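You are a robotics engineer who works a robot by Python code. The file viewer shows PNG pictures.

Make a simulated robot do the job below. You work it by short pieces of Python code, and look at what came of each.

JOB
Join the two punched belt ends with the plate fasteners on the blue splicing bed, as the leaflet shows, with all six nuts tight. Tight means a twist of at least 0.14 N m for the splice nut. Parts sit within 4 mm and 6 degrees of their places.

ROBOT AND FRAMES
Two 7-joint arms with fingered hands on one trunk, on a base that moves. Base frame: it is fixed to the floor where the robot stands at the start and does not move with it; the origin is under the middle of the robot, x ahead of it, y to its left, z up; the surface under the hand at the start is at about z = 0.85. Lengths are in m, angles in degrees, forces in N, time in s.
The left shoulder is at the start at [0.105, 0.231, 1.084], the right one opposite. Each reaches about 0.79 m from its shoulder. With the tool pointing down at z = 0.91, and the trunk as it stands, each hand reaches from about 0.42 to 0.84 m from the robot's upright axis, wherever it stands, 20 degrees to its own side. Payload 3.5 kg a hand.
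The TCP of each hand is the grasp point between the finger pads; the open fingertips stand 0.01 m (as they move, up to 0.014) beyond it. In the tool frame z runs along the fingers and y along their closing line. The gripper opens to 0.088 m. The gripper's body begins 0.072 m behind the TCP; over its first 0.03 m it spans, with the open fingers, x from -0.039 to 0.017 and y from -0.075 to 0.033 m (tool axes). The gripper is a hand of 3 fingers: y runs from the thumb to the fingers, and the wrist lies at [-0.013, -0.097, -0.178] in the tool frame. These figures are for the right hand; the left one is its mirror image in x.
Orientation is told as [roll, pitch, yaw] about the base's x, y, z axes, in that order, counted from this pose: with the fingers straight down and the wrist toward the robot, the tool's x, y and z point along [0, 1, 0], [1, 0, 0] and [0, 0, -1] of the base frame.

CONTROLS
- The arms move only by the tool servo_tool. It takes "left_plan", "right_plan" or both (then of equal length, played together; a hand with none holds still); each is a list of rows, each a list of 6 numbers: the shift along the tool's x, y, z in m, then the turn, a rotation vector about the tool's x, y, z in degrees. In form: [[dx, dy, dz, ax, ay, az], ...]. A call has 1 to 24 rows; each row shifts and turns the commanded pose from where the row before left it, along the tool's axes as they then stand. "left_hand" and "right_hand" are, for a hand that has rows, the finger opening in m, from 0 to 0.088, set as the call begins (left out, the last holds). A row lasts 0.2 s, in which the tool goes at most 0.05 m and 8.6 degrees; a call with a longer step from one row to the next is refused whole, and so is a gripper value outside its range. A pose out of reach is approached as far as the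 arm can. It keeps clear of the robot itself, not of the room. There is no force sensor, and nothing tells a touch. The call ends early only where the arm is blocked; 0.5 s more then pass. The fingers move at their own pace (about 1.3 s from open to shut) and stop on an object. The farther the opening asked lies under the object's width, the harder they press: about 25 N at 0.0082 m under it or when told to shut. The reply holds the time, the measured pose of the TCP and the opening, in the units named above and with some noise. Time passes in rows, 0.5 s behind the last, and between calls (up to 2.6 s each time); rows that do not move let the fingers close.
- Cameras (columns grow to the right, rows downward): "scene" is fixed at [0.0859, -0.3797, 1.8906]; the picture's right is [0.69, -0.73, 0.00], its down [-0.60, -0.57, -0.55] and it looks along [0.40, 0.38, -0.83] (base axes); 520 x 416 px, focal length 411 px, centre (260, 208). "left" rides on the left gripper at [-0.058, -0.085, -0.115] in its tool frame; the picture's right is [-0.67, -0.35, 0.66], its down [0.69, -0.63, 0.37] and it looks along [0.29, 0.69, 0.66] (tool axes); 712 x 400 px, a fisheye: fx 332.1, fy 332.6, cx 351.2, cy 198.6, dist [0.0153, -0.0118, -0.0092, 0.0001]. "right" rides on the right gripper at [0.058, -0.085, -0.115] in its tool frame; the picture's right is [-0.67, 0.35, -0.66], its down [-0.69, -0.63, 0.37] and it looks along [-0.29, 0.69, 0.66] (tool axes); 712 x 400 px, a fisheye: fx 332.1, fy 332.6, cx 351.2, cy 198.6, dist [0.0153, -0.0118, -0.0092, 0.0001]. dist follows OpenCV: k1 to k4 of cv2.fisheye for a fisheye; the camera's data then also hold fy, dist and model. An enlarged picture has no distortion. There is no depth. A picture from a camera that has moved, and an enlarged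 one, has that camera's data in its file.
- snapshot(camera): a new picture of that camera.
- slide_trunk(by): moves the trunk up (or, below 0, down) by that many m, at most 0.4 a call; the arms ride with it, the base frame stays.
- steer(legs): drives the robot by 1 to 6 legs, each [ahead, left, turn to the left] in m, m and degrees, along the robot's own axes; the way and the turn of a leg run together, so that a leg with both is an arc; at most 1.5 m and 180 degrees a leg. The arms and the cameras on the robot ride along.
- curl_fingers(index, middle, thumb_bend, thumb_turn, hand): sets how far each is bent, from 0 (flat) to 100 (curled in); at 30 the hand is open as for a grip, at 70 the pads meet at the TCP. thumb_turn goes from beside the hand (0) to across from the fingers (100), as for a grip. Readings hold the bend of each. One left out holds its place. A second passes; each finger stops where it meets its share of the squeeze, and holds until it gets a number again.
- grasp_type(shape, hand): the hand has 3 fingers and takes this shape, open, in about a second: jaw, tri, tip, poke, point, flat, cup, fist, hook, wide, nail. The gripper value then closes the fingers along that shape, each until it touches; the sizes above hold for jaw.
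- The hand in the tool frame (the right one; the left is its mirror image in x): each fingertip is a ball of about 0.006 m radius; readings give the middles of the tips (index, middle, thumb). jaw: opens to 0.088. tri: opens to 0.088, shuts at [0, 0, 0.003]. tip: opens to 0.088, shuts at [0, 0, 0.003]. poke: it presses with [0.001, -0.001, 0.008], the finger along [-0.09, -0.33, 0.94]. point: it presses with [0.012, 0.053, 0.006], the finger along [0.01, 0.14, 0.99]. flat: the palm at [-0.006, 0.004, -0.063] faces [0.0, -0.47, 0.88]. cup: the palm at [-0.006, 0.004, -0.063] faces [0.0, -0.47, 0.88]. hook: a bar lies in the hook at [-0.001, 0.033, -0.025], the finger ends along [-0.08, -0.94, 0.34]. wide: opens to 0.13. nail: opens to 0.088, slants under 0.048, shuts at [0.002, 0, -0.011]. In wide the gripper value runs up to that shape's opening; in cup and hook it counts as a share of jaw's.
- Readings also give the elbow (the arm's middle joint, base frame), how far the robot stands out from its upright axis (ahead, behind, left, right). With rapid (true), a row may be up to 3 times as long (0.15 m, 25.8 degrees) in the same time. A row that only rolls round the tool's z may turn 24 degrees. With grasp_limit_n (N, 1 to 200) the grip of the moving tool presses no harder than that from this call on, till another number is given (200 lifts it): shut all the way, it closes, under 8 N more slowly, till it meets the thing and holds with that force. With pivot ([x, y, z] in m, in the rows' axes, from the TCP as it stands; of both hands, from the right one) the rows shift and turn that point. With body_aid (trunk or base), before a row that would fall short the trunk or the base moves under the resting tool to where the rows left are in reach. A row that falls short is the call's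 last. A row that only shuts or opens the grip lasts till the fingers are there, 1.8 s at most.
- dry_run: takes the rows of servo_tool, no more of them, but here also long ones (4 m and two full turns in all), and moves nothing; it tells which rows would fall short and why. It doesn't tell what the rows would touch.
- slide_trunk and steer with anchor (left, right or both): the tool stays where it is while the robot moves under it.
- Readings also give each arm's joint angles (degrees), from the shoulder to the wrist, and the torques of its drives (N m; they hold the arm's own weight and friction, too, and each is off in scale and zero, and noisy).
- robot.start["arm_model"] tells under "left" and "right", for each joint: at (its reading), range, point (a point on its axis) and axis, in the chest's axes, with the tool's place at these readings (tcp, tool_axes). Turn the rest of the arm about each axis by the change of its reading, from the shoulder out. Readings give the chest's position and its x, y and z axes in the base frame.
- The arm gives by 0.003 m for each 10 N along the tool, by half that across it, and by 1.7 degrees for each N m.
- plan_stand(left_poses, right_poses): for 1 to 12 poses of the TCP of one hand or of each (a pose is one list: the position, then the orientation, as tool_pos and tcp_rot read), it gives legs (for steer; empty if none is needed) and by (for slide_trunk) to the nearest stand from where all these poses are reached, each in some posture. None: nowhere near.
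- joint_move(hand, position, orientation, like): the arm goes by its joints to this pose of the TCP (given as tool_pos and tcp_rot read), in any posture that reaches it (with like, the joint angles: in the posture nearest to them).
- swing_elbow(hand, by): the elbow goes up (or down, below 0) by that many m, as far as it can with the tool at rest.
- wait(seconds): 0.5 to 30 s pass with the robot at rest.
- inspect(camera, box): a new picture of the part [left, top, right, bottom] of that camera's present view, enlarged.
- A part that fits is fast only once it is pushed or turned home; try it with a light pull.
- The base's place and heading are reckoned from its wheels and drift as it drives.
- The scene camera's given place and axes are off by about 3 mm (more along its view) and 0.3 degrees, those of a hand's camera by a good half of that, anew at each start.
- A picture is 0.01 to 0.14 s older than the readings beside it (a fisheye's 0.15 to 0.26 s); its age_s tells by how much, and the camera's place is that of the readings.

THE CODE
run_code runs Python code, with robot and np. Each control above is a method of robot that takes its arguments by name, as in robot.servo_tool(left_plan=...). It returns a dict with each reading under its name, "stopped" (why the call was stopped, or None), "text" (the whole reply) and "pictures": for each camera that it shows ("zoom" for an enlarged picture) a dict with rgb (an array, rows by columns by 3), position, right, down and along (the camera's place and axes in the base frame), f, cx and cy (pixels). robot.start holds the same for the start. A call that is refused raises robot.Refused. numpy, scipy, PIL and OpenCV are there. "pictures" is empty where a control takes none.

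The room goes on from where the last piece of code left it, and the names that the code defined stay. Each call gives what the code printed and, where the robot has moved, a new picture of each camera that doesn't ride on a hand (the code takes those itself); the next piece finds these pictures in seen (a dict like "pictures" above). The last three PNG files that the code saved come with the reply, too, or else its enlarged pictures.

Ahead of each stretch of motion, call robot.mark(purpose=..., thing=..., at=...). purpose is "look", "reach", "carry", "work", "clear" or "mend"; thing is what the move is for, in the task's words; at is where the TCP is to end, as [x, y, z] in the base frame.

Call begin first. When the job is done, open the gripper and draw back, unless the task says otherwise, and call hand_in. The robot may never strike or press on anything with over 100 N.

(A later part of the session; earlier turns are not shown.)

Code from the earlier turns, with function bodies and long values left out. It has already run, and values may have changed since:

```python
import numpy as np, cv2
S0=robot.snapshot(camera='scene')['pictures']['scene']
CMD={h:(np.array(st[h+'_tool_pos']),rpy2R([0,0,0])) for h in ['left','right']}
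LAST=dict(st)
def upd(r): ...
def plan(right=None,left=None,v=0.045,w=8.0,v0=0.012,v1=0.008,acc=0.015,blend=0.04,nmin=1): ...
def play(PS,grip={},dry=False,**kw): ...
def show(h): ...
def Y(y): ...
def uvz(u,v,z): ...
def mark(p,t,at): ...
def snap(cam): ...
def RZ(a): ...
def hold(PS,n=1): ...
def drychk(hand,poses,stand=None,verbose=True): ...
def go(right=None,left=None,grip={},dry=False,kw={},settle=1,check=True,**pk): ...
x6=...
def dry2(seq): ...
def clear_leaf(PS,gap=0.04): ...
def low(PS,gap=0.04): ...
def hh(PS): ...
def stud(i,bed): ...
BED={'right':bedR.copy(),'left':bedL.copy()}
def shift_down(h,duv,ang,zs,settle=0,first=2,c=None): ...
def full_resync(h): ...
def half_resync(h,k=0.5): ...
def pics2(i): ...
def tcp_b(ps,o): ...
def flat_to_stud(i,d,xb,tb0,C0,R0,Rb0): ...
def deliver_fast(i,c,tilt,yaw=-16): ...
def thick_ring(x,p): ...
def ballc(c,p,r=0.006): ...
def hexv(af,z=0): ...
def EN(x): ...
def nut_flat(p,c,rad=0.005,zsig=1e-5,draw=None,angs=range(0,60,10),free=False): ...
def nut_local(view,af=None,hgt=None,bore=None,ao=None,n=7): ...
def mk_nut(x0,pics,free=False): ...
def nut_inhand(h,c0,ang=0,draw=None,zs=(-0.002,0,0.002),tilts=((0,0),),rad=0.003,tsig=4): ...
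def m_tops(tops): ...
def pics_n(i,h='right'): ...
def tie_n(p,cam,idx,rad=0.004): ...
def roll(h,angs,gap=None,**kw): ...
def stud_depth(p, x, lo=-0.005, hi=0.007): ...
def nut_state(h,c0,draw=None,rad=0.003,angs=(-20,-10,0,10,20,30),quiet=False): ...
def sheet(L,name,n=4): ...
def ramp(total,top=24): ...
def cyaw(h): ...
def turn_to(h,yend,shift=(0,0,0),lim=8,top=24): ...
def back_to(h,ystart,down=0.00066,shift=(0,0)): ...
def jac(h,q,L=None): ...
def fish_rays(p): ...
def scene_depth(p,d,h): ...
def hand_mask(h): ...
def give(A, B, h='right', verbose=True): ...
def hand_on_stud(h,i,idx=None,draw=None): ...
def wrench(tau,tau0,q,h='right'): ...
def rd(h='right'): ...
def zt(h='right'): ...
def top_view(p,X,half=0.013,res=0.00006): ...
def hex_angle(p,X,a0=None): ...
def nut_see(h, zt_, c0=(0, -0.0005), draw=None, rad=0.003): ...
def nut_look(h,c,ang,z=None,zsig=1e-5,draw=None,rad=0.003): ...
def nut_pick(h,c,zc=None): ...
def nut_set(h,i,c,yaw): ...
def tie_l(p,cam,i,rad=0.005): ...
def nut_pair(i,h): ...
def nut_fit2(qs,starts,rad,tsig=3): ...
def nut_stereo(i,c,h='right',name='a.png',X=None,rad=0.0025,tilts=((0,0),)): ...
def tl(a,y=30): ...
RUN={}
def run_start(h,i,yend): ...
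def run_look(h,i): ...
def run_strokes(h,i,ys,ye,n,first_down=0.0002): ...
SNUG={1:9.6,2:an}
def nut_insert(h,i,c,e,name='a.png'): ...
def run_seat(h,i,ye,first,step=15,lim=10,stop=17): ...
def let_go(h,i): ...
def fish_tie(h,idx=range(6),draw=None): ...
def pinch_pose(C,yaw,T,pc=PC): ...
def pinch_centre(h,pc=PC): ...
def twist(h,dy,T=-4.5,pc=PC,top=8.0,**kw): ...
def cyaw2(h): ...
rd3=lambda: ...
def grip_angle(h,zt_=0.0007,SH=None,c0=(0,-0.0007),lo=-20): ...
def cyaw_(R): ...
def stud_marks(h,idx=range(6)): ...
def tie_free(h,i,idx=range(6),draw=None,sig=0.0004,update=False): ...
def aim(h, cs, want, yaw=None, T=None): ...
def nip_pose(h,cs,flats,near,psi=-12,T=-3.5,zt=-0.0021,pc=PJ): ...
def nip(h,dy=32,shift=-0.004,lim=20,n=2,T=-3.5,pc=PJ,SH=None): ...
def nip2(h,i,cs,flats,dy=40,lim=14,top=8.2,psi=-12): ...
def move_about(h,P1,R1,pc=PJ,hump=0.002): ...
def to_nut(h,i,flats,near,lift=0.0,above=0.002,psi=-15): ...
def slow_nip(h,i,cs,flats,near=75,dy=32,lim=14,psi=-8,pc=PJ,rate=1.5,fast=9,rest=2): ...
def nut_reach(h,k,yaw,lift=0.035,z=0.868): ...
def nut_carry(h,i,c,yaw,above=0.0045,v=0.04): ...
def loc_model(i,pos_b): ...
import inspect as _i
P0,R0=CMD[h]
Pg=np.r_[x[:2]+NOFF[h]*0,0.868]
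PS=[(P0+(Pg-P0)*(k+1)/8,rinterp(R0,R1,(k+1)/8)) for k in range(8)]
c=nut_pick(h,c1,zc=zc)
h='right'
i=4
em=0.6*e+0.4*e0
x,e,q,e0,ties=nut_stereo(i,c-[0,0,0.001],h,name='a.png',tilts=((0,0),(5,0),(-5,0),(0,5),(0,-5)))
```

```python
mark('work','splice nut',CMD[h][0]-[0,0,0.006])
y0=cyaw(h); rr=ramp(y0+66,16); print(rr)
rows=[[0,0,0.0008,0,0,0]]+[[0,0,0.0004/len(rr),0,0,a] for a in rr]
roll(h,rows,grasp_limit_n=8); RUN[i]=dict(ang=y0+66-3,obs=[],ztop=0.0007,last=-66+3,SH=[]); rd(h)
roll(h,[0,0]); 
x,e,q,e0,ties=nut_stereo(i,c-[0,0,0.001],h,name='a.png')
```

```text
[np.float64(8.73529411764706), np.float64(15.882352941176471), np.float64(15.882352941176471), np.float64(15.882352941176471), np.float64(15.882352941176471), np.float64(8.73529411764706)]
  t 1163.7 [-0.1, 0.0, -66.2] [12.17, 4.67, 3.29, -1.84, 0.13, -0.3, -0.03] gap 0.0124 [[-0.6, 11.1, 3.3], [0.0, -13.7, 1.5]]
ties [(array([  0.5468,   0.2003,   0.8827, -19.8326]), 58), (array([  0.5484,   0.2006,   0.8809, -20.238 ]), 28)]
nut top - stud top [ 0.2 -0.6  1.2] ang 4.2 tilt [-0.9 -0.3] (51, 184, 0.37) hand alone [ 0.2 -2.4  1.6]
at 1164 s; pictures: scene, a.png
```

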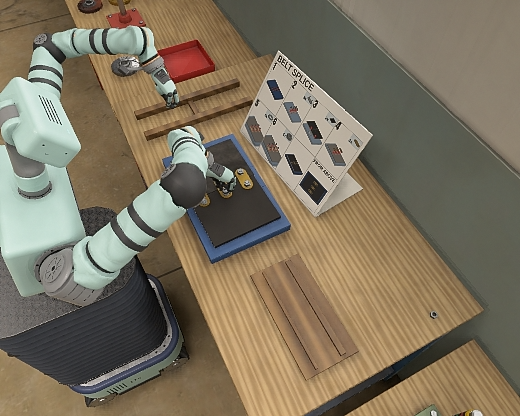

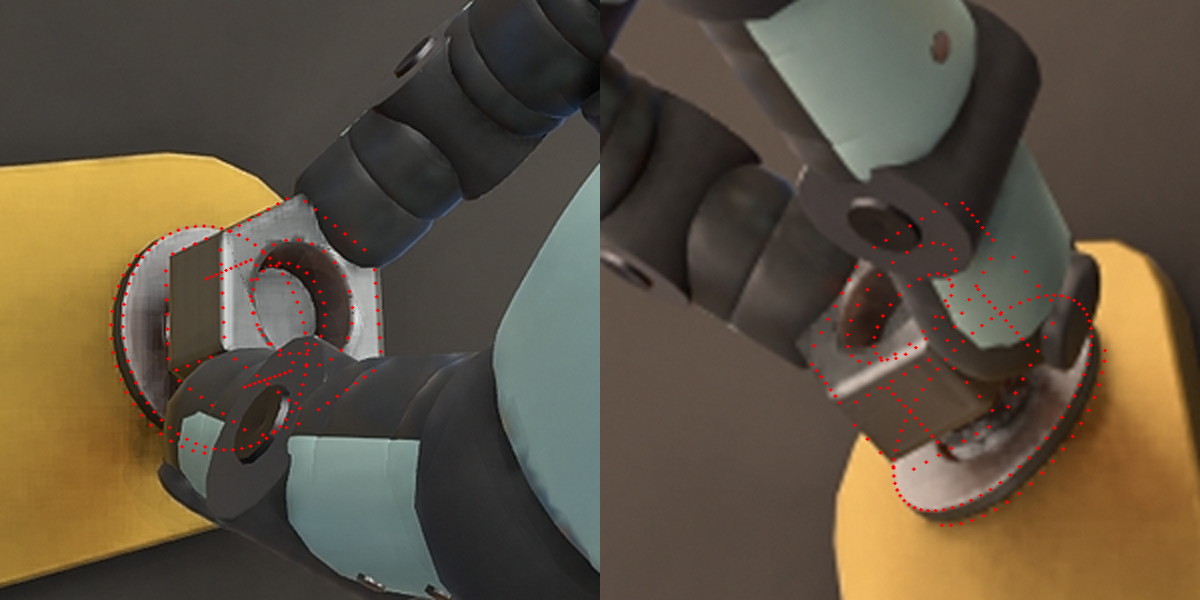

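```python
r=run_strokes(h,i,117,-66,3,first_down=0.0006); print(r); sheet(RUN[i]['SH'],'a.png'); rd(h)
```

```text
t 1167.6 yaw 117.1 nut in tool [ 0.6 -0.5  0.7] flats at 56.7 (rel -0.4, q 10.2) stud over nut -3.8 (65) (38, 92, 0.28)
   turned 78, lag -0.4, start depth -4.13, to go 1452
t 1174.4 yaw 117.1 nut in tool [-0.2  0.4  0.7] flats at 57.4 (rel 0.3, q 9.9) stud over nut -2.8 (69) (28, 92, 0.16)
   turned 258, lag 0.3, start depth -4.00, to go 1242
t 1181.2 yaw 117.2 nut in tool [-0.8  0.6  0.7] flats at 57.3 (rel 0.0, q 10.1) stud over nut -2.0 (85) (33, 92, 0.28)
   turned 438, lag 0.0, start depth -3.87, to go 1032
more
  t 1184.7 [0.0, 0.1, -66.2] [13.3, 5.21, 3.77, -1.86, -0.06, -0.58, 0.03] gap 0.0102 [[-0.2, 10.7, 4.2], [0.9, -12.3, 1.8]]
at 1185 s; pictures: scene, a.png
```

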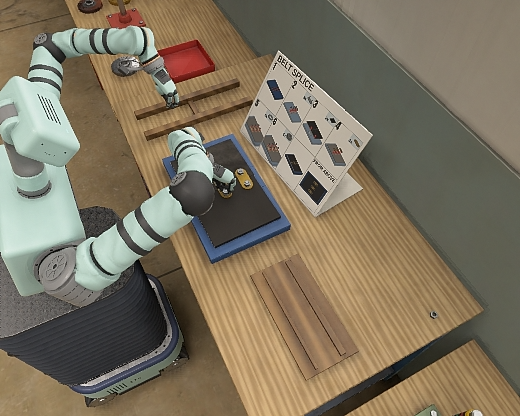

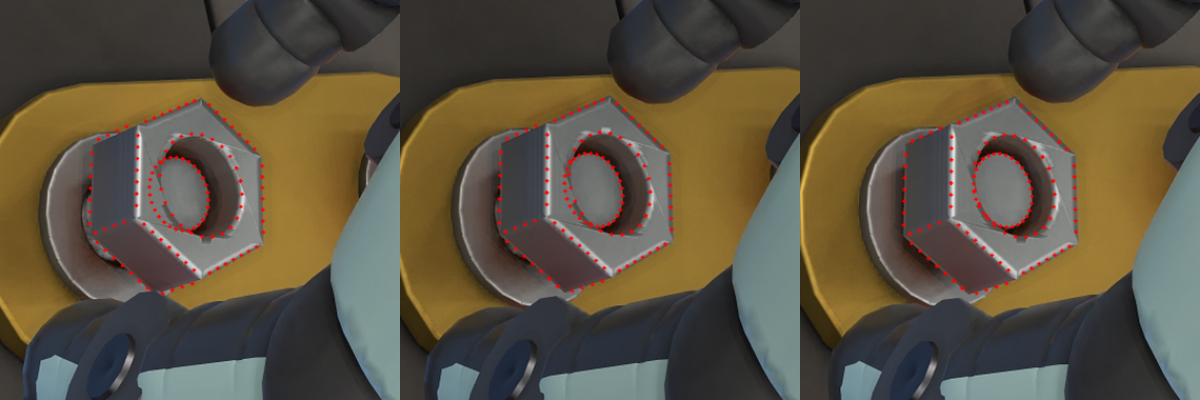

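```python
RUN[i]['SH']=[]
r=run_strokes(h,i,117,-66,6); print(r); sheet(RUN[i]['SH'],'a.png'); rd(h)
cs=tie_free(h,i)
```

```text
t 1188.1 yaw 117.1 nut in tool [-0.4  0.1  0.7] flats at 58.4 (rel 1.3, q 10.0) stud over nut -1.2 (92) (32, 92, 0.3)
   turned 617, lag 1.3, start depth -3.85, to go 847
t 1194.9 yaw 117.2 nut in tool [-0.2 -1.6  0.7] flats at 0.1 (rel 2.9, q 10.2) stud over nut -0.6 (96) (33, 92, 0.36)
   turned 795, lag 2.9, start depth -3.87, to go 675
t 1201.5 yaw 117.3 nut in tool [ 0.6 -0.5  0.7] flats at 2.8 (rel 5.5, q 10.1) stud over nut 0.1 (88) (36, 92, 0.25)
   turned 973, lag 5.5, start depth -3.89, to go 502
t 1208.5 yaw 117.1 nut in tool [-0.1 -0.4  0.7] flats at 59.1 (rel 2.0, q 9.7) stud over nut 0.8 (64) (31, 92, 0.27)
   turned 1156, lag 2.0, start depth -3.91, to go 323
t 1215.2 yaw 117.1 nut in tool [-0.7 -1.1  0.7] flats at 59.2 (rel 2.2, q 9.9) stud over nut 1.6 (48) (31, 92, 0.13)
   turned 1336, lag 2.2, start depth -3.93, to go 148
near
  t 1215.2 [0.1, -0.2, 117.0] [15.48, 4.47, 5.1, 0.26, 0.41, 0.11, 0.08] gap 0.0315 [[-0.3, 21.3, 3.6], [0.0, -22.2, 3.1]]
studs [(3, 32, 40), (4, 24, 39)] res 0.1 plates [[-0.0, -0.2, -0.0], [0.0, 0.1, 0.0], [0.0, 0.0, 0.0]] sd z 1.1 -> stud top in tool [-0.7 -1.2 -1.1] bed z 0.8792
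at 1215 s; pictures: scene, a.png
```

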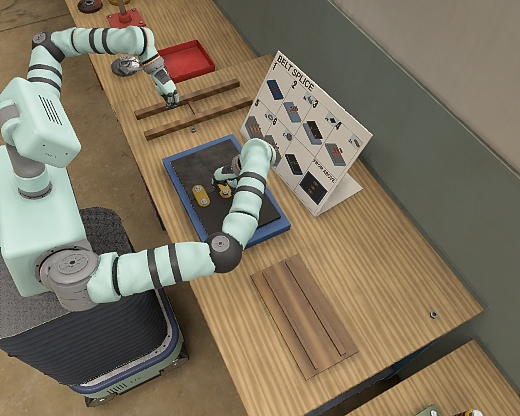

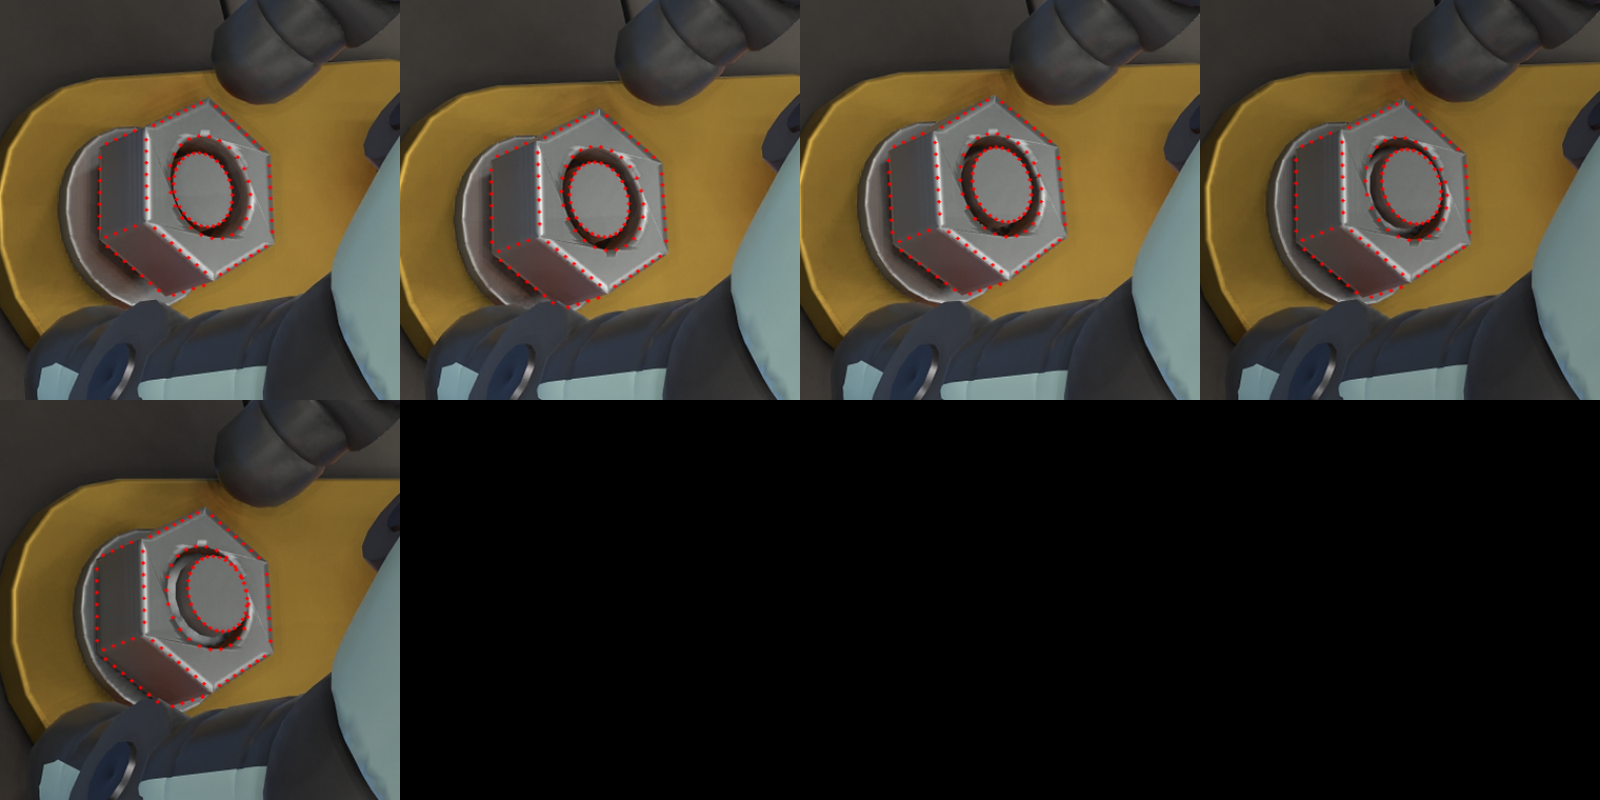

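```python
mark('work','splice nut',CMD[h][0]-[0,0,0.0005])
S=RUN[i]; y0=cyaw(h); SH=[]
rows=[[-0.0004,-0.0004,0.0005,0,0,0]]+[8,16,20,20,16,12,8,6,5,4,4,3,3,3,3,0,0]
roll(h,rows,gap=0.0,grasp_limit_n=10); rd(h); print(y0-cyaw(h))
a=grip_angle(h,0.0007,SH); SH.append(zt(h)); sheet(SH,'a.png'); print(a)
```

```text
t 1220.0 [-0.1, 0.1, -13.8] [13.61, 3.33, 6.13, -0.95, -0.54, -0.01, 0.1] gap 0.0135 [[-0.1, 11.8, 3.0], [0.6, -13.0, 2.2]]
131.00000000000003
   yaw -13.7 flats 55.1 rel 8.8 (q 7.4)
8.780463313506147
at 1220 s; pictures: scene, a.png
```

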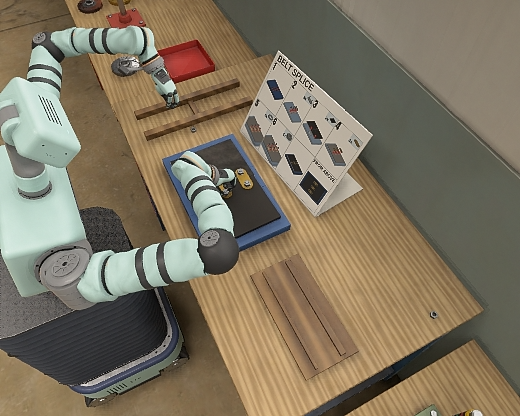

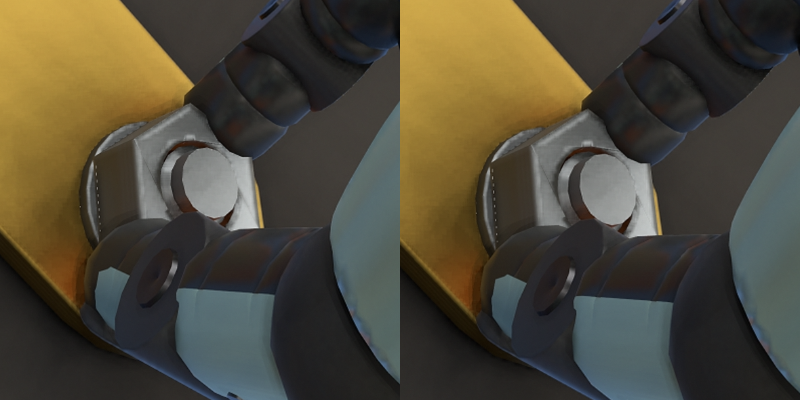

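```python
SH=[]
roll(h,[3]*4+[2.5]*4+[2]*4+[0,0],grasp_limit_n=11); rd(h)
a=grip_angle(h,0.0007,SH); sheet(SH,'a.png'); print(a)
```

```text
t 1222.9 [-0.1, 0.0, -43.9] [14.26, 4.83, 5.56, -2.65, -1.01, -0.52, 0.21] gap 0.0129 [[0.2, 10.9, 3.3], [-0.7, -13.3, 2.1]]
   yaw -43.9 flats 33.4 rel 17.3 (q 7.5)
17.323118338483994
at 1223 s; pictures: scene, a.png
```

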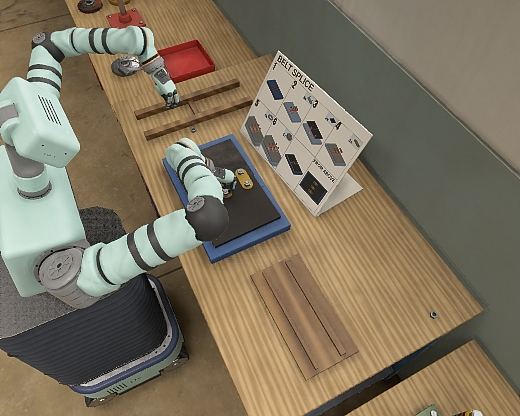

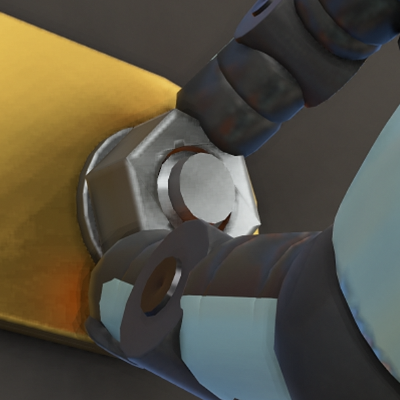

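```python
SH=[]
roll(h,[2]*4+[1.5]*4+[0,0],grasp_limit_n=12); rd(h)
B=snap(h); tau=LAST[h+'_joint torques']; qj=LAST[h+'_joint angles']; SH.append(zt(h))
mark('clear','splice nut',CMD[h][0]+[0,0,0.035])
roll(h,[0,0,0],gap=0.028); y=give(snap(h),B,h); w=wrench(tau,LAST[h+'_joint torques'],qj,h); rd(h)
cs=tie_free(h,i); c_,a,dz,an=nut_see(h,0.0007,draw=SH); SNUG[i]=an; sheet(SH,'a.png')
```

```text
t 1225.0 [-0.1, -0.3, -57.8] [14.14, 5.41, 5.16, -2.82, -0.87, -0.49, 0.27] gap 0.012 [[0.7, 11.7, 3.4], [-0.7, -13.3, 2.1]]
give: shift mm [-0.47 -0.65  0.45] turn deg [ 0.089  0.048 -0.243] -> twist 0.14 N m (sd 0.003 deg)
from the joints: force [ 2.6  1.4 -1.6] moment [-0.05 -0.    0.16]
  t 1226.8 [-0.1, -0.3, -58.1] [13.01, 4.87, 4.62, -1.72, -0.26, -0.3, 0.04] gap 0.0266 [[0.5, 20.1, 3.6], [-0.2, -20.9, 3.1]]
studs [(1, 19, 42), (2, 22, 33), (4, 21, 13), (5, 18, 28)] res 0.3 plates [[0.0, -0.0, 0.0], [0.3, -0.2, -0.6], [-0.3, 0.2, -0.2]] sd z 0.3 -> stud top in tool [-0.2 -1.8 -0. ] bed z 0.8803
t 1226.8 yaw -58.0 nut in tool [ 0.5 -2.6  0.7] flats at 23.7 (rel 21.6, q 8.7) stud over nut 2.1 (51) (24, 103, 0.2)
at 1227 s; pictures: scene, a.png
```

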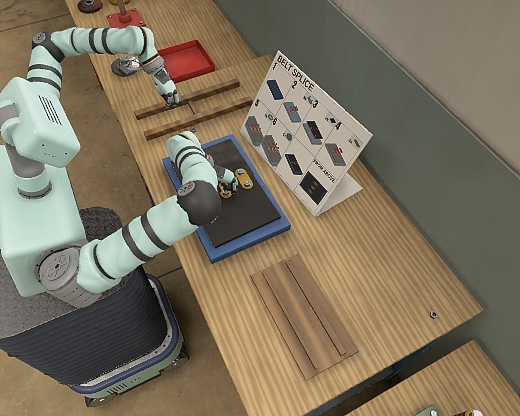

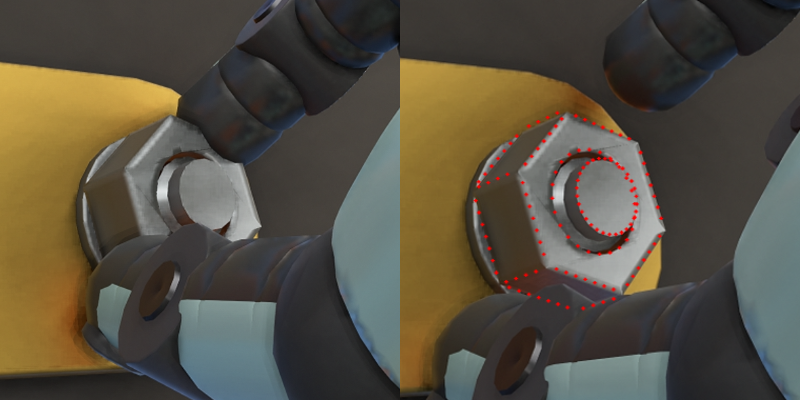

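```python
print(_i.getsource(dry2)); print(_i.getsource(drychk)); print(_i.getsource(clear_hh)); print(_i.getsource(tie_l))
x6,c6=nut_look('left',np.array([0.6685,0.4717,0.8575]),34,0.8575,draw='a.png',rad=0.005)
full_resync('left'); half_resync('right')
Pw=uvz(0,0,0); print(Pw)
Bc=np.array([0.5453,0.1992,0]); Pw=Bc+RZ(-20)@np.array([-0.085,-0.255,1.0]); print(Pw)
P0,R0=CMD['right']; PL,RL=CMD['left']; Pg=np.r_[x6[:2],0.868]
S0=stud(0,BED['left'])
go(right=[(P0+[0,0,0.035],R0),(Pw,Y(45))],left=[(np.r_[Pg[:2],0.92],Y(-26)),(Pg,Y(-26))],dry=True)
PS={'left':[(Pg,Y(-26)),(Pg-[0,0,0.01],Y(-26)),(Pg+[0,0,0.07],Y(-30)),(S0+[0,0,0.03],Y(-55))]+[(S0,Y(y)) for y in (-55,-90,-120,-140,-160,-120,-80,-40,0,20,40,50)]}
play(PS,dry=True)
```

```text
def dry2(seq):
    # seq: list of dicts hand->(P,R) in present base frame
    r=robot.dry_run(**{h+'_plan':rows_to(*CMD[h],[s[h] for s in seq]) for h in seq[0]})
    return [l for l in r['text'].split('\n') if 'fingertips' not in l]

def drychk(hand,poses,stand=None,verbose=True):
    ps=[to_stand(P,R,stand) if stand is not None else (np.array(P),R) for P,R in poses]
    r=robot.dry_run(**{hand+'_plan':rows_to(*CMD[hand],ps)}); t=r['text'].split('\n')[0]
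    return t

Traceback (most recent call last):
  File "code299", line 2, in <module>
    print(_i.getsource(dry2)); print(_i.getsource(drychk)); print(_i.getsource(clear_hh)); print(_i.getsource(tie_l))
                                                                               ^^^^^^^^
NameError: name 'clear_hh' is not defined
at 1227 s; pictures: none, as the robot has not moved
```

```python
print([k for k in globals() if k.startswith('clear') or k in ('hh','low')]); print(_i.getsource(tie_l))
x6,c6=nut_look('left',np.array([0.6685,0.4717,0.8575]),34,0.8575,draw='a.png',rad=0.005)
full_resync('left'); half_resync('right')
Bc=np.array([0.5453,0.1992,0]); Pw=Bc+RZ(-20)@np.array([-0.085,-0.255,1.0]); print(Pw)
P0,R0=CMD['right']; PL,RL=CMD['left']; Pg=np.r_[x6[:2],0.868]
S0=stud(0,BED['left'])
go(right=[(P0+[0,0,0.035],R0),(Pw,Y(45))],left=[(np.r_[Pg[:2],0.92],Y(-26)),(Pg,Y(-26))],dry=True)
PS={'left':[(Pg,Y(-26)),(Pg-[0,0,0.01],Y(-26)),(Pg+[0,0,0.07],Y(-30)),(S0+[0,0,0.03],Y(-55))]+[(S0,Y(y)) for y in (-55,-90,-120,-140,-160,-120,-80,-40,0,20,40,50)]}
r=play(PS,dry=True)
```

```text
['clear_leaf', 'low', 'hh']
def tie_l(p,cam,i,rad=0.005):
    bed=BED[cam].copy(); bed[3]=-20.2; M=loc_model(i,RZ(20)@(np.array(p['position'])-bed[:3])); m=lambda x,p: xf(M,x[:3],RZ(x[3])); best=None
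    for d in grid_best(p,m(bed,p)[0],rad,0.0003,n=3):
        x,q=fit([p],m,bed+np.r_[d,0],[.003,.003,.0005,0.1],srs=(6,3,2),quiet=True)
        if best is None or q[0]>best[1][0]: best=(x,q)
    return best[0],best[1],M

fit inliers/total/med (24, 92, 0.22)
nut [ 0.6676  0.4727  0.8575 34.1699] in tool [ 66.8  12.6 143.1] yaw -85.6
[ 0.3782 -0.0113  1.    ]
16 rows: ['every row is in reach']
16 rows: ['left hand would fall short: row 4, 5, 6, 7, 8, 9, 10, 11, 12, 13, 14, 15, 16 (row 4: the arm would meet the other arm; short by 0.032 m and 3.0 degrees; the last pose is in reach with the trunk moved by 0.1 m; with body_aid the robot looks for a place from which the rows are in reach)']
at 1227 s; pictures: scene, a.png
```

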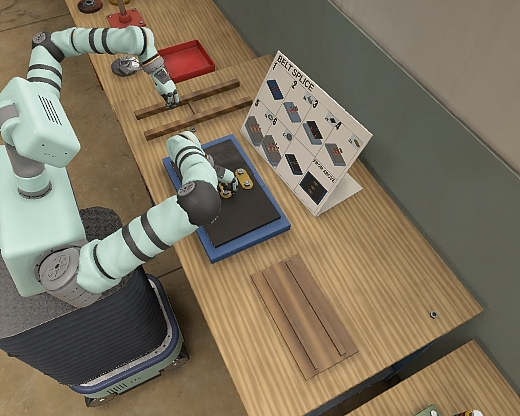

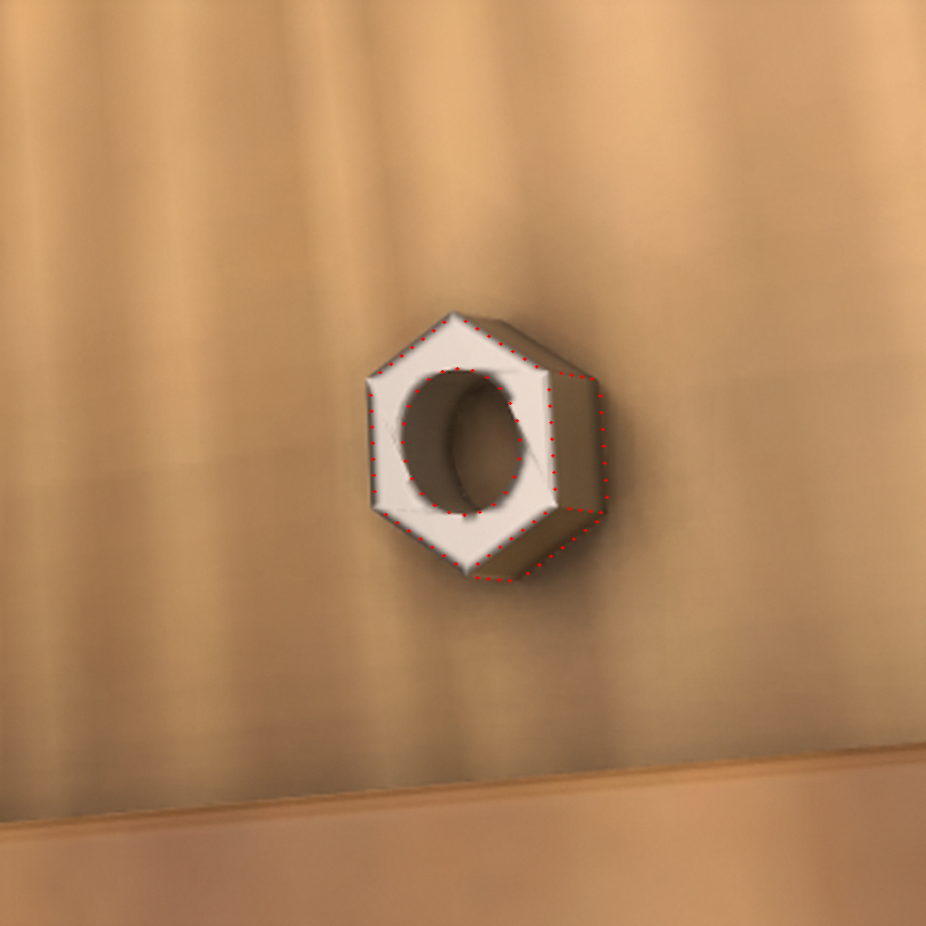

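```python
PS['right']=[(P0+[0,0,0.035],R0)]+[(Pw,Y(45))]*(len(PS['left'])-1)
r=play(PS,dry=True)
```

```text
16 rows: ['every row is in reach']
at 1227 s; pictures: scene
```

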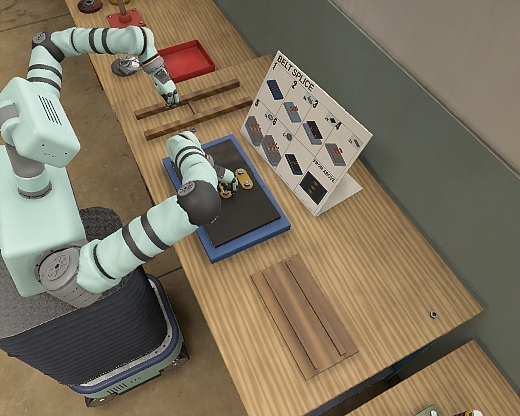

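```python
Pg=np.r_[x6[:2]+[0.001,-0.0015],0.869]
PS=hold(plan([(P0+[0,0,0.035],R0),(Pw,Y(45))],[(np.r_[Pg[:2],0.92],Y(-26)),(Pg,Y(-25.8))],v=0.04,v0=0.008,v1=0.005,acc=0.012,blend=0.025),2)
print(len(PS['left']),hh(PS),low(PS),clear_leaf(PS))
mark('reach','splice nut',Pg-[0,0,0.01])
upd(robot.grasp_type(shape='tip',hand='left'))
play(PS,{'left':0.028}); show('left'); show('right'); rd('left')
h='left'; x,c=nut_look(h,x6[:3],34,0.8575,draw='a.png',rad=0.005)
```

```text
18 0.13395025463426963 {'right': 0.912, 'left': 0.859} {'right': 0.169, 'left': 0.122}
left t 1232.2 [0.667, 0.4711, 0.8697] [0.3, -0.1, -25.9] gap 0.0277 err [-2.4  0.5 -0.3] [ 0.23 -0.08 -0.08]
right t 1232.2 [0.3751, -0.0104, 0.9975] [-0.1, -0.1, 45.0] gap 0.0266 err [-2.5  0.5 -2.1] [ 0.15 -0.22  0.07]
  t 1232.2 [0.3, -0.1, -25.9] [11.19, 6.28, 9.15, -0.69, -0.34, 0.18, 0.05] gap 0.0277 [[0.5, 20.2, 4.2], [-0.3, -21.2, 2.3]]
fit inliers/total/med (20, 92, 0.29)
nut [ 0.666   0.4734  0.8575 34.0288] in tool [ 1.3 -1.  11.2] yaw -25.9
at 1232 s; pictures: scene, a.png
```

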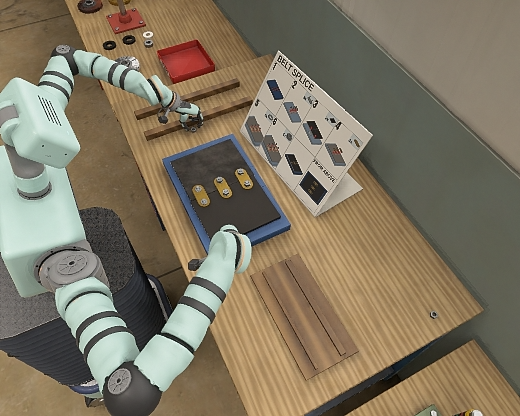

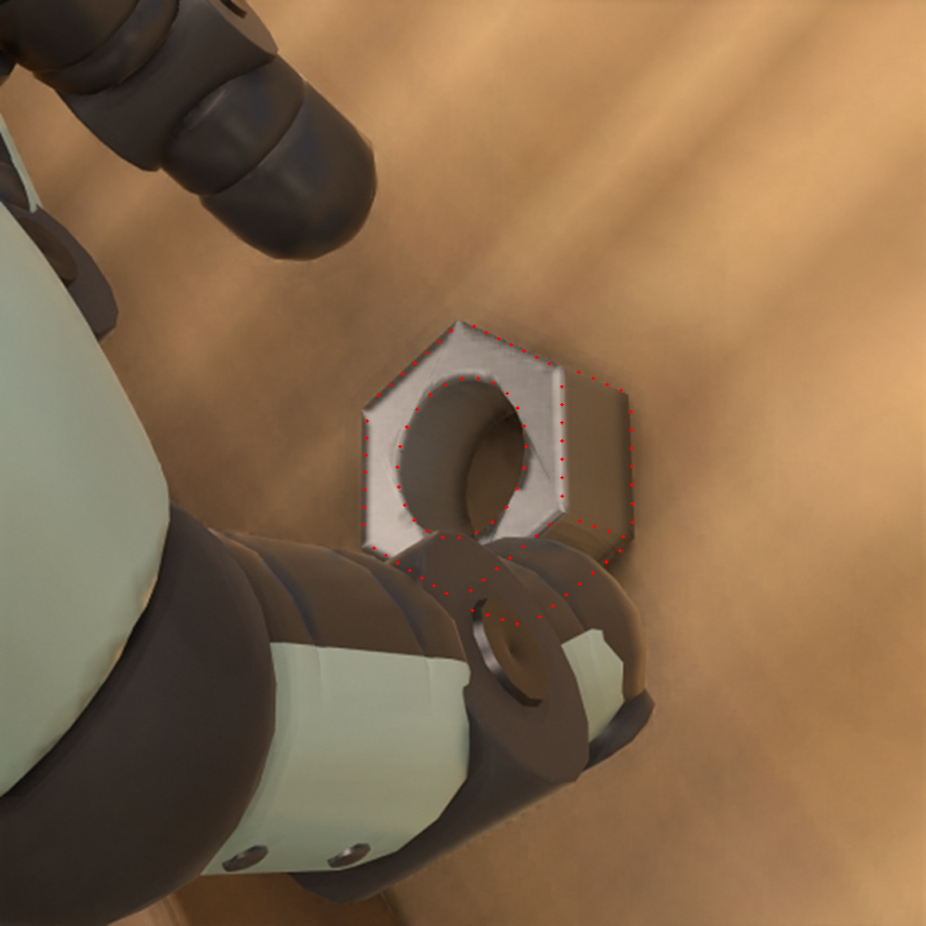

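```python
h='left'; c=nut_pick(h,c,zc=0.0116); print(c*1000)
```

```text
left t 1233.1 [0.6672, 0.471, 0.8601] [0.3, -0.1, -25.9] gap 0.0277 err [-1.5  0.3  2. ] [ 0.07 -0.09 -0.15]
left t 1234.5 [0.6668, 0.4711, 0.8598] [0.3, -0.1, -25.9] gap 0.0144 err [-1.9  0.5  1.8] [ 0.1  -0.03 -0.15]
[65.0, 96.0, 63.0, 100.0] [[-0.0005, 0.0107, 0.0034], [0.0073, -0.0028, -0.0444], [-0.0001, -0.0137, 0.0019]]
left t 1235.3 [0.6669, 0.4732, 0.8718] [0.3, -0.1, -25.9] gap 0.0143 err [-2.6  1.   0.7] [ 0.24  0.02 -0.12]
nut in tool [1.3 1.1 3.5] ang -1.3 axis lean (deg, tool x,y) [ 0.3 -1.9] (25, 92, 0.28)
[0.9132 0.5778 2.8592]
at 1235 s; pictures: scene, c.png
```

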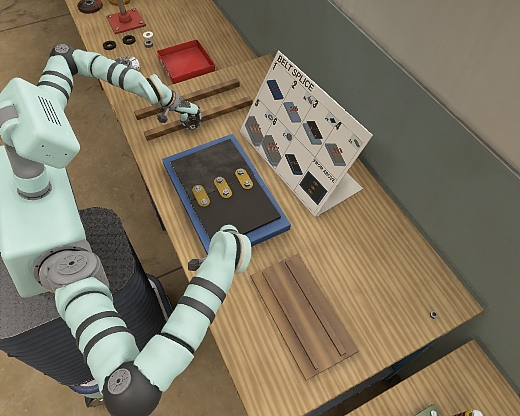

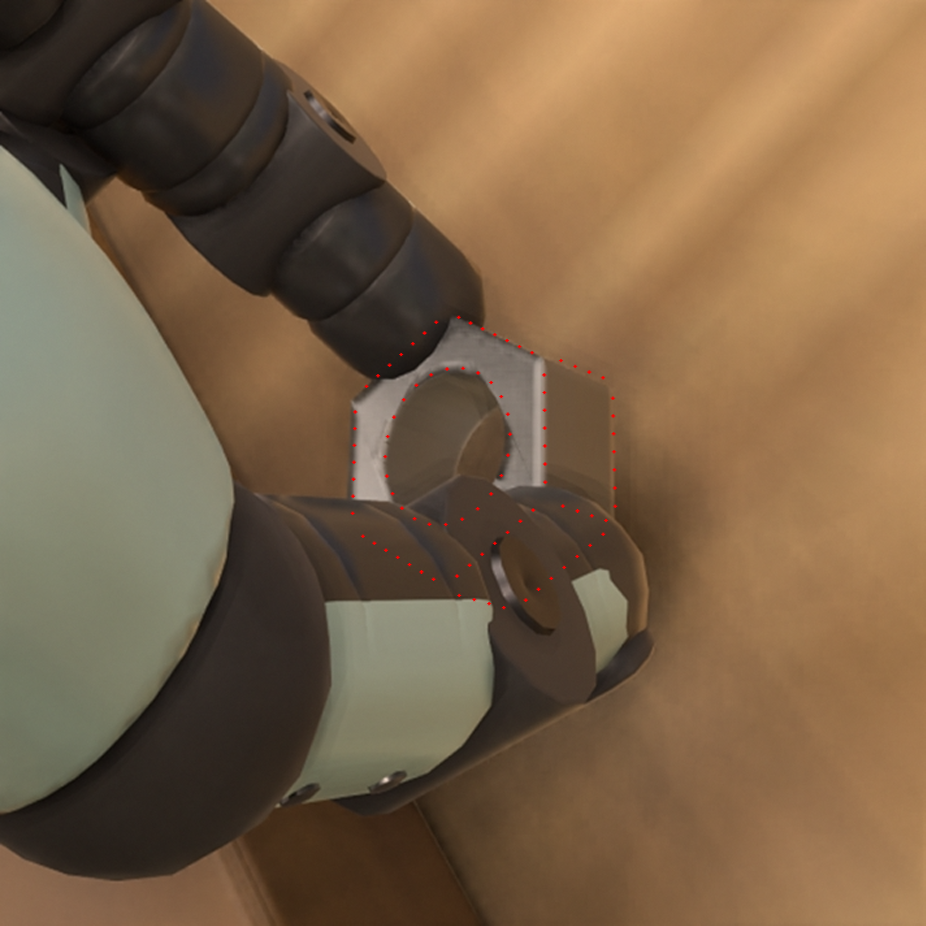

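```python
i=0; c=np.array([0.0005,0.0,0.0023])
nut_carry(h,i,c,-55); rd(h)
x,e,q,e0,ties=nut_stereo(i,c,h,name='a.png')
```

```text
left t 1238.8 [0.4896, 0.247, 0.9246] [-0.1, -0.4, -54.7] gap 0.013 err [ 1.5 -2.2  0.8] [-0.33 -0.15  0.32]
  t 1238.8 [-0.1, -0.4, -54.7] [13.86, 3.61, 8.92, -0.4, -0.38, 0.17, 0.02] gap 0.013 [[-0.4, 12.1, 3.4], [-1.4, -14.0, 2.6]]
ties [(array([  0.5466,   0.1969,   0.8805, -21.1072]), 47), (array([  0.5474,   0.2012,   0.8779, -20.1862]), 47)]
nut top - stud top [ 0.6  0.8 12.9] ang 0.9 tilt [2. 0.] (53, 195, 0.31) hand alone [ 0.7  0.4 13.7]
at 1239 s; pictures: scene, a.png
```

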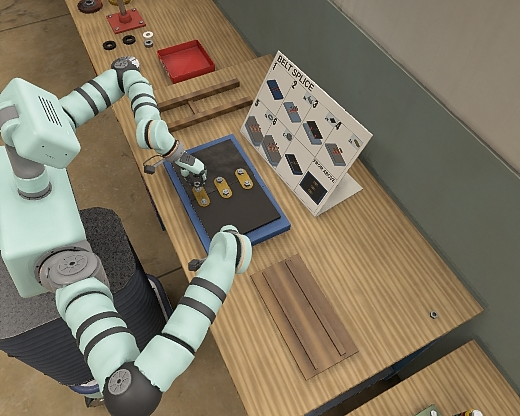

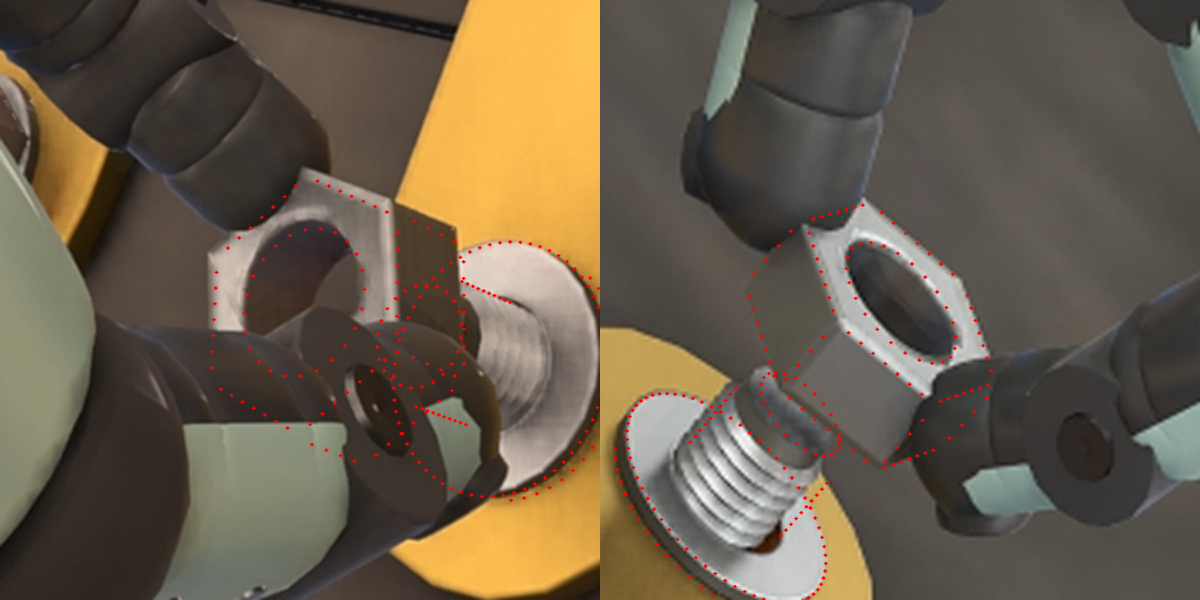

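```python
def nut_insert(h,i,c,e,name='a.png'):
    mark('work','splice nut',CMD[h][0]-[0,0,e[2]-0.0022]); dz=e[2]-0.0022; z1=max(0,e[2]-0.0098)
    shift_down(h,-e[:2],0,[z1*0.5,z1]+list(np.linspace(z1,dz,5)[1:]),first=2,settle=2); print(LAST[h+'_joint torques'])
    return nut_stereo(i,c-[0,0,0.001],h,name=name,rad=0.0025)
em=0.5*e+0.5*e0
x,e,q,e0,ties=nut_insert(h,i,c,em); rd(h)
```

```text
left t 1240.4 [0.4897, 0.2456, 0.9138] [-0.1, -0.4, -54.7] gap 0.0142 err [ 1.6 -0.9  1.1] [-0.22 -0.11  0.29]
[12.88, 3.83, 7.71, -1.52, -0.41, -0.23, -0.04]
ties [(array([  0.5466,   0.1982,   0.8812, -20.2107]), 35), (array([  0.5433,   0.196 ,   0.8805, -21.73  ]), 48)]
nut top - stud top [-1.  -0.2  3.8] ang 3.9 tilt [ 0.7 -2.3] (68, 195, 0.21) hand alone [0.5 0.9 3.3]
  t 1240.4 [-0.1, -0.4, -54.7] [12.88, 3.83, 7.71, -1.52, -0.41, -0.23, -0.04] gap 0.0142 [[-0.4, 12.1, 3.4], [-0.6, -14.0, 1.8]]
at 1240 s; pictures: scene, a.png
```

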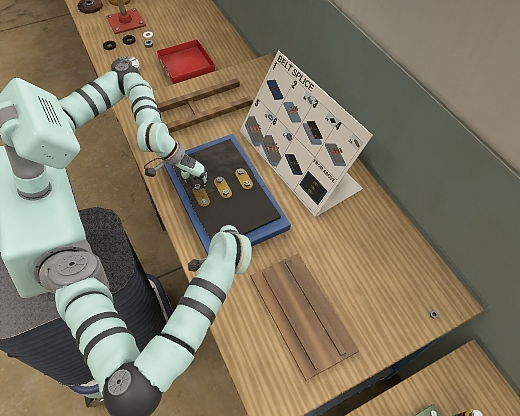

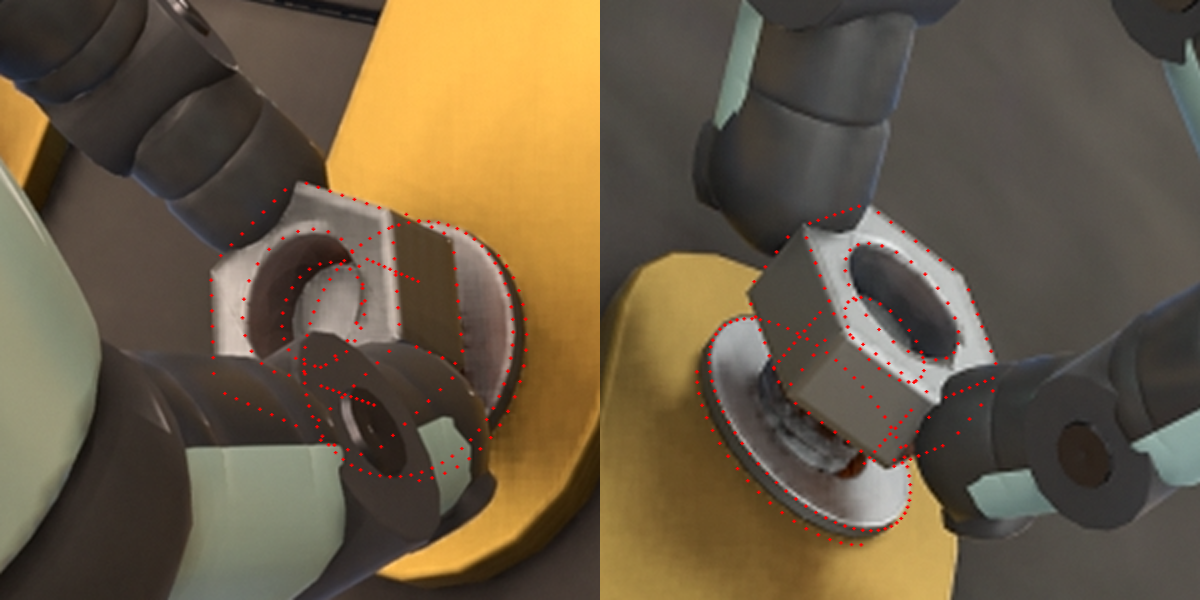

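```python
PSx={'left':[(CMD[h][0],Y(y)) for y in range(-150,40,15)]}; PSx['right']=[CMD['right']]*len(PSx['left']); print(hh(PSx),clear_leaf(PSx))
mark('work','splice nut',CMD[h][0]-[0,0,0.006])
y0=cyaw(h); rr=ramp(y0+150,16)
roll(h,[[0,0,0.0006/len(rr),0,0,a] for a in rr],grasp_limit_n=8); RUN[i]=dict(ang=y0+150-3,obs=[],ztop=0.0007,last=-150+3,SH=[]); rd(h)
r=run_strokes(h,i,33,-150,3,first_down=0.0004); print(r); sheet(RUN[i]['SH'],'a.png'); rd(h)
```

```text
0.10295182956178618 {'left': 0.206, 'right': 0.307}
  t 1242.2 [0.2, -0.2, -149.9] [16.63, 3.87, 8.3, -0.39, -0.17, 0.04, 0.05] gap 0.0149 [[-1.3, 11.1, 3.2], [-0.8, -13.3, 1.9]]
t 1246.3 yaw 32.9 nut in tool [-0.3  2.   0.7] flats at 35.6 (rel 2.7, q 9.3) stud over nut -3.4 (45) (26, 92, 0.38)
   turned 89, lag 2.7, start depth -3.77, to go 1356
t 1254.3 yaw 33.2 nut in tool [-0.1  0.8  0.7] flats at 37.5 (rel 4.3, q 9.0) stud over nut -2.5 (49) (16, 92, 0.22)
   turned 268, lag 4.3, start depth -3.69, to go 1159
t 1261.2 yaw 33.2 nut in tool [0.1 1.3 0.7] flats at 38.3 (rel 5.0, q 9.2) stud over nut -1.8 (55) (21, 92, 0.14)
   turned 447, lag 5.0, start depth -3.66, to go 972
more
  t 1264.8 [0.3, -0.1, -149.9] [17.62, 3.9, 10.36, -1.83, 0.26, 0.46, 0.06] gap 0.0132 [[-1.7, 11.7, 3.3], [-2.6, -12.2, 1.9]]
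at 1265 s; pictures: scene, a.png
```

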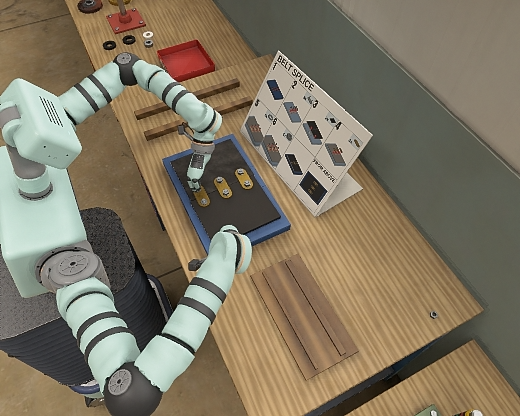

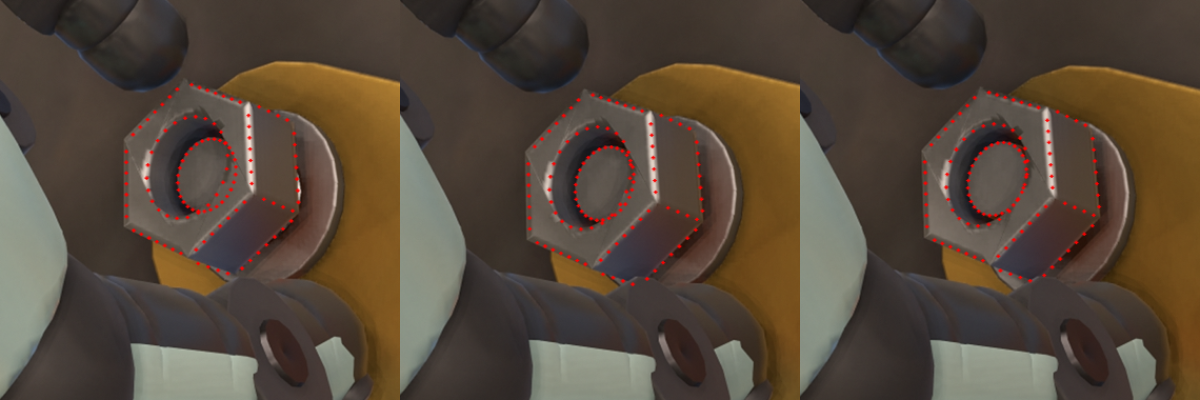

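```python
RUN[i]['SH']=[]
r=run_strokes(h,i,35,-150,6); print(r); sheet(RUN[i]['SH'],'a.png'); rd(h); show(h)
cs=tie_free(h,i)
```

```text
t 1268.2 yaw 33.0 nut in tool [-0.   1.1  0.7] flats at 39.7 (rel 6.7, q 9.0) stud over nut -1.0 (63) (25, 92, 0.3)
   turned 625, lag 6.7, start depth -3.64, to go 788
t 1275.2 yaw 32.9 nut in tool [ 0.5 -0.1  0.7] flats at 36.7 (rel 3.9, q 9.3) stud over nut -0.5 (49) (22, 92, 0.45)
   turned 808, lag 3.9, start depth -3.66, to go 611
t 1282.3 yaw 33.2 nut in tool [1.1 0.  0.7] flats at 37.3 (rel 4.1, q 9.4) stud over nut 0.2 (59) (18, 92, 0.08)
   turned 988, lag 4.1, start depth -3.72, to go 444
t 1289.4 yaw 33.1 nut in tool [0.2 0.3 0.7] flats at 38.2 (rel 5.2, q 9.3) stud over nut 1.0 (38) (21, 92, 0.29)
   turned 1167, lag 5.2, start depth -3.77, to go 278
t 1296.5 yaw 33.2 nut in tool [ 1.  -0.3  0.7] flats at 35.7 (rel 2.5, q 9.0) stud over nut 1.3 (23) (13, 92, 0.23)
   turned 1349, lag 2.5, start depth -3.82, to go 107
near
  t 1296.5 [-0.1, -0.1, 33.1] [13.56, 5.36, 4.56, -4.14, -0.32, -0.28, 0.03] gap 0.0317 [[0.3, 20.6, 3.6], [-0.2, -21.7, 1.8]]
left t 1296.5 [0.491, 0.2479, 0.9068] [-0.1, -0.1, 33.1] gap 0.0317 err [-1.2 -1.6  0.3] [-0.26 -0.09  0.16]
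studs [(0, 26, 30), (1, 21, 32), (2, 14, 17), (3, 24, 35), (4, 25, 38)] res 0.4 plates [[0.2, -0.1, -1.3], [0.1, -0.1, -0.9], [-0.3, 0.2, 0.5]] sd z 0.3 -> stud top in tool [ 1.1  0.1 -0.3] bed z 0.8789
at 1297 s; pictures: scene, a.png
```

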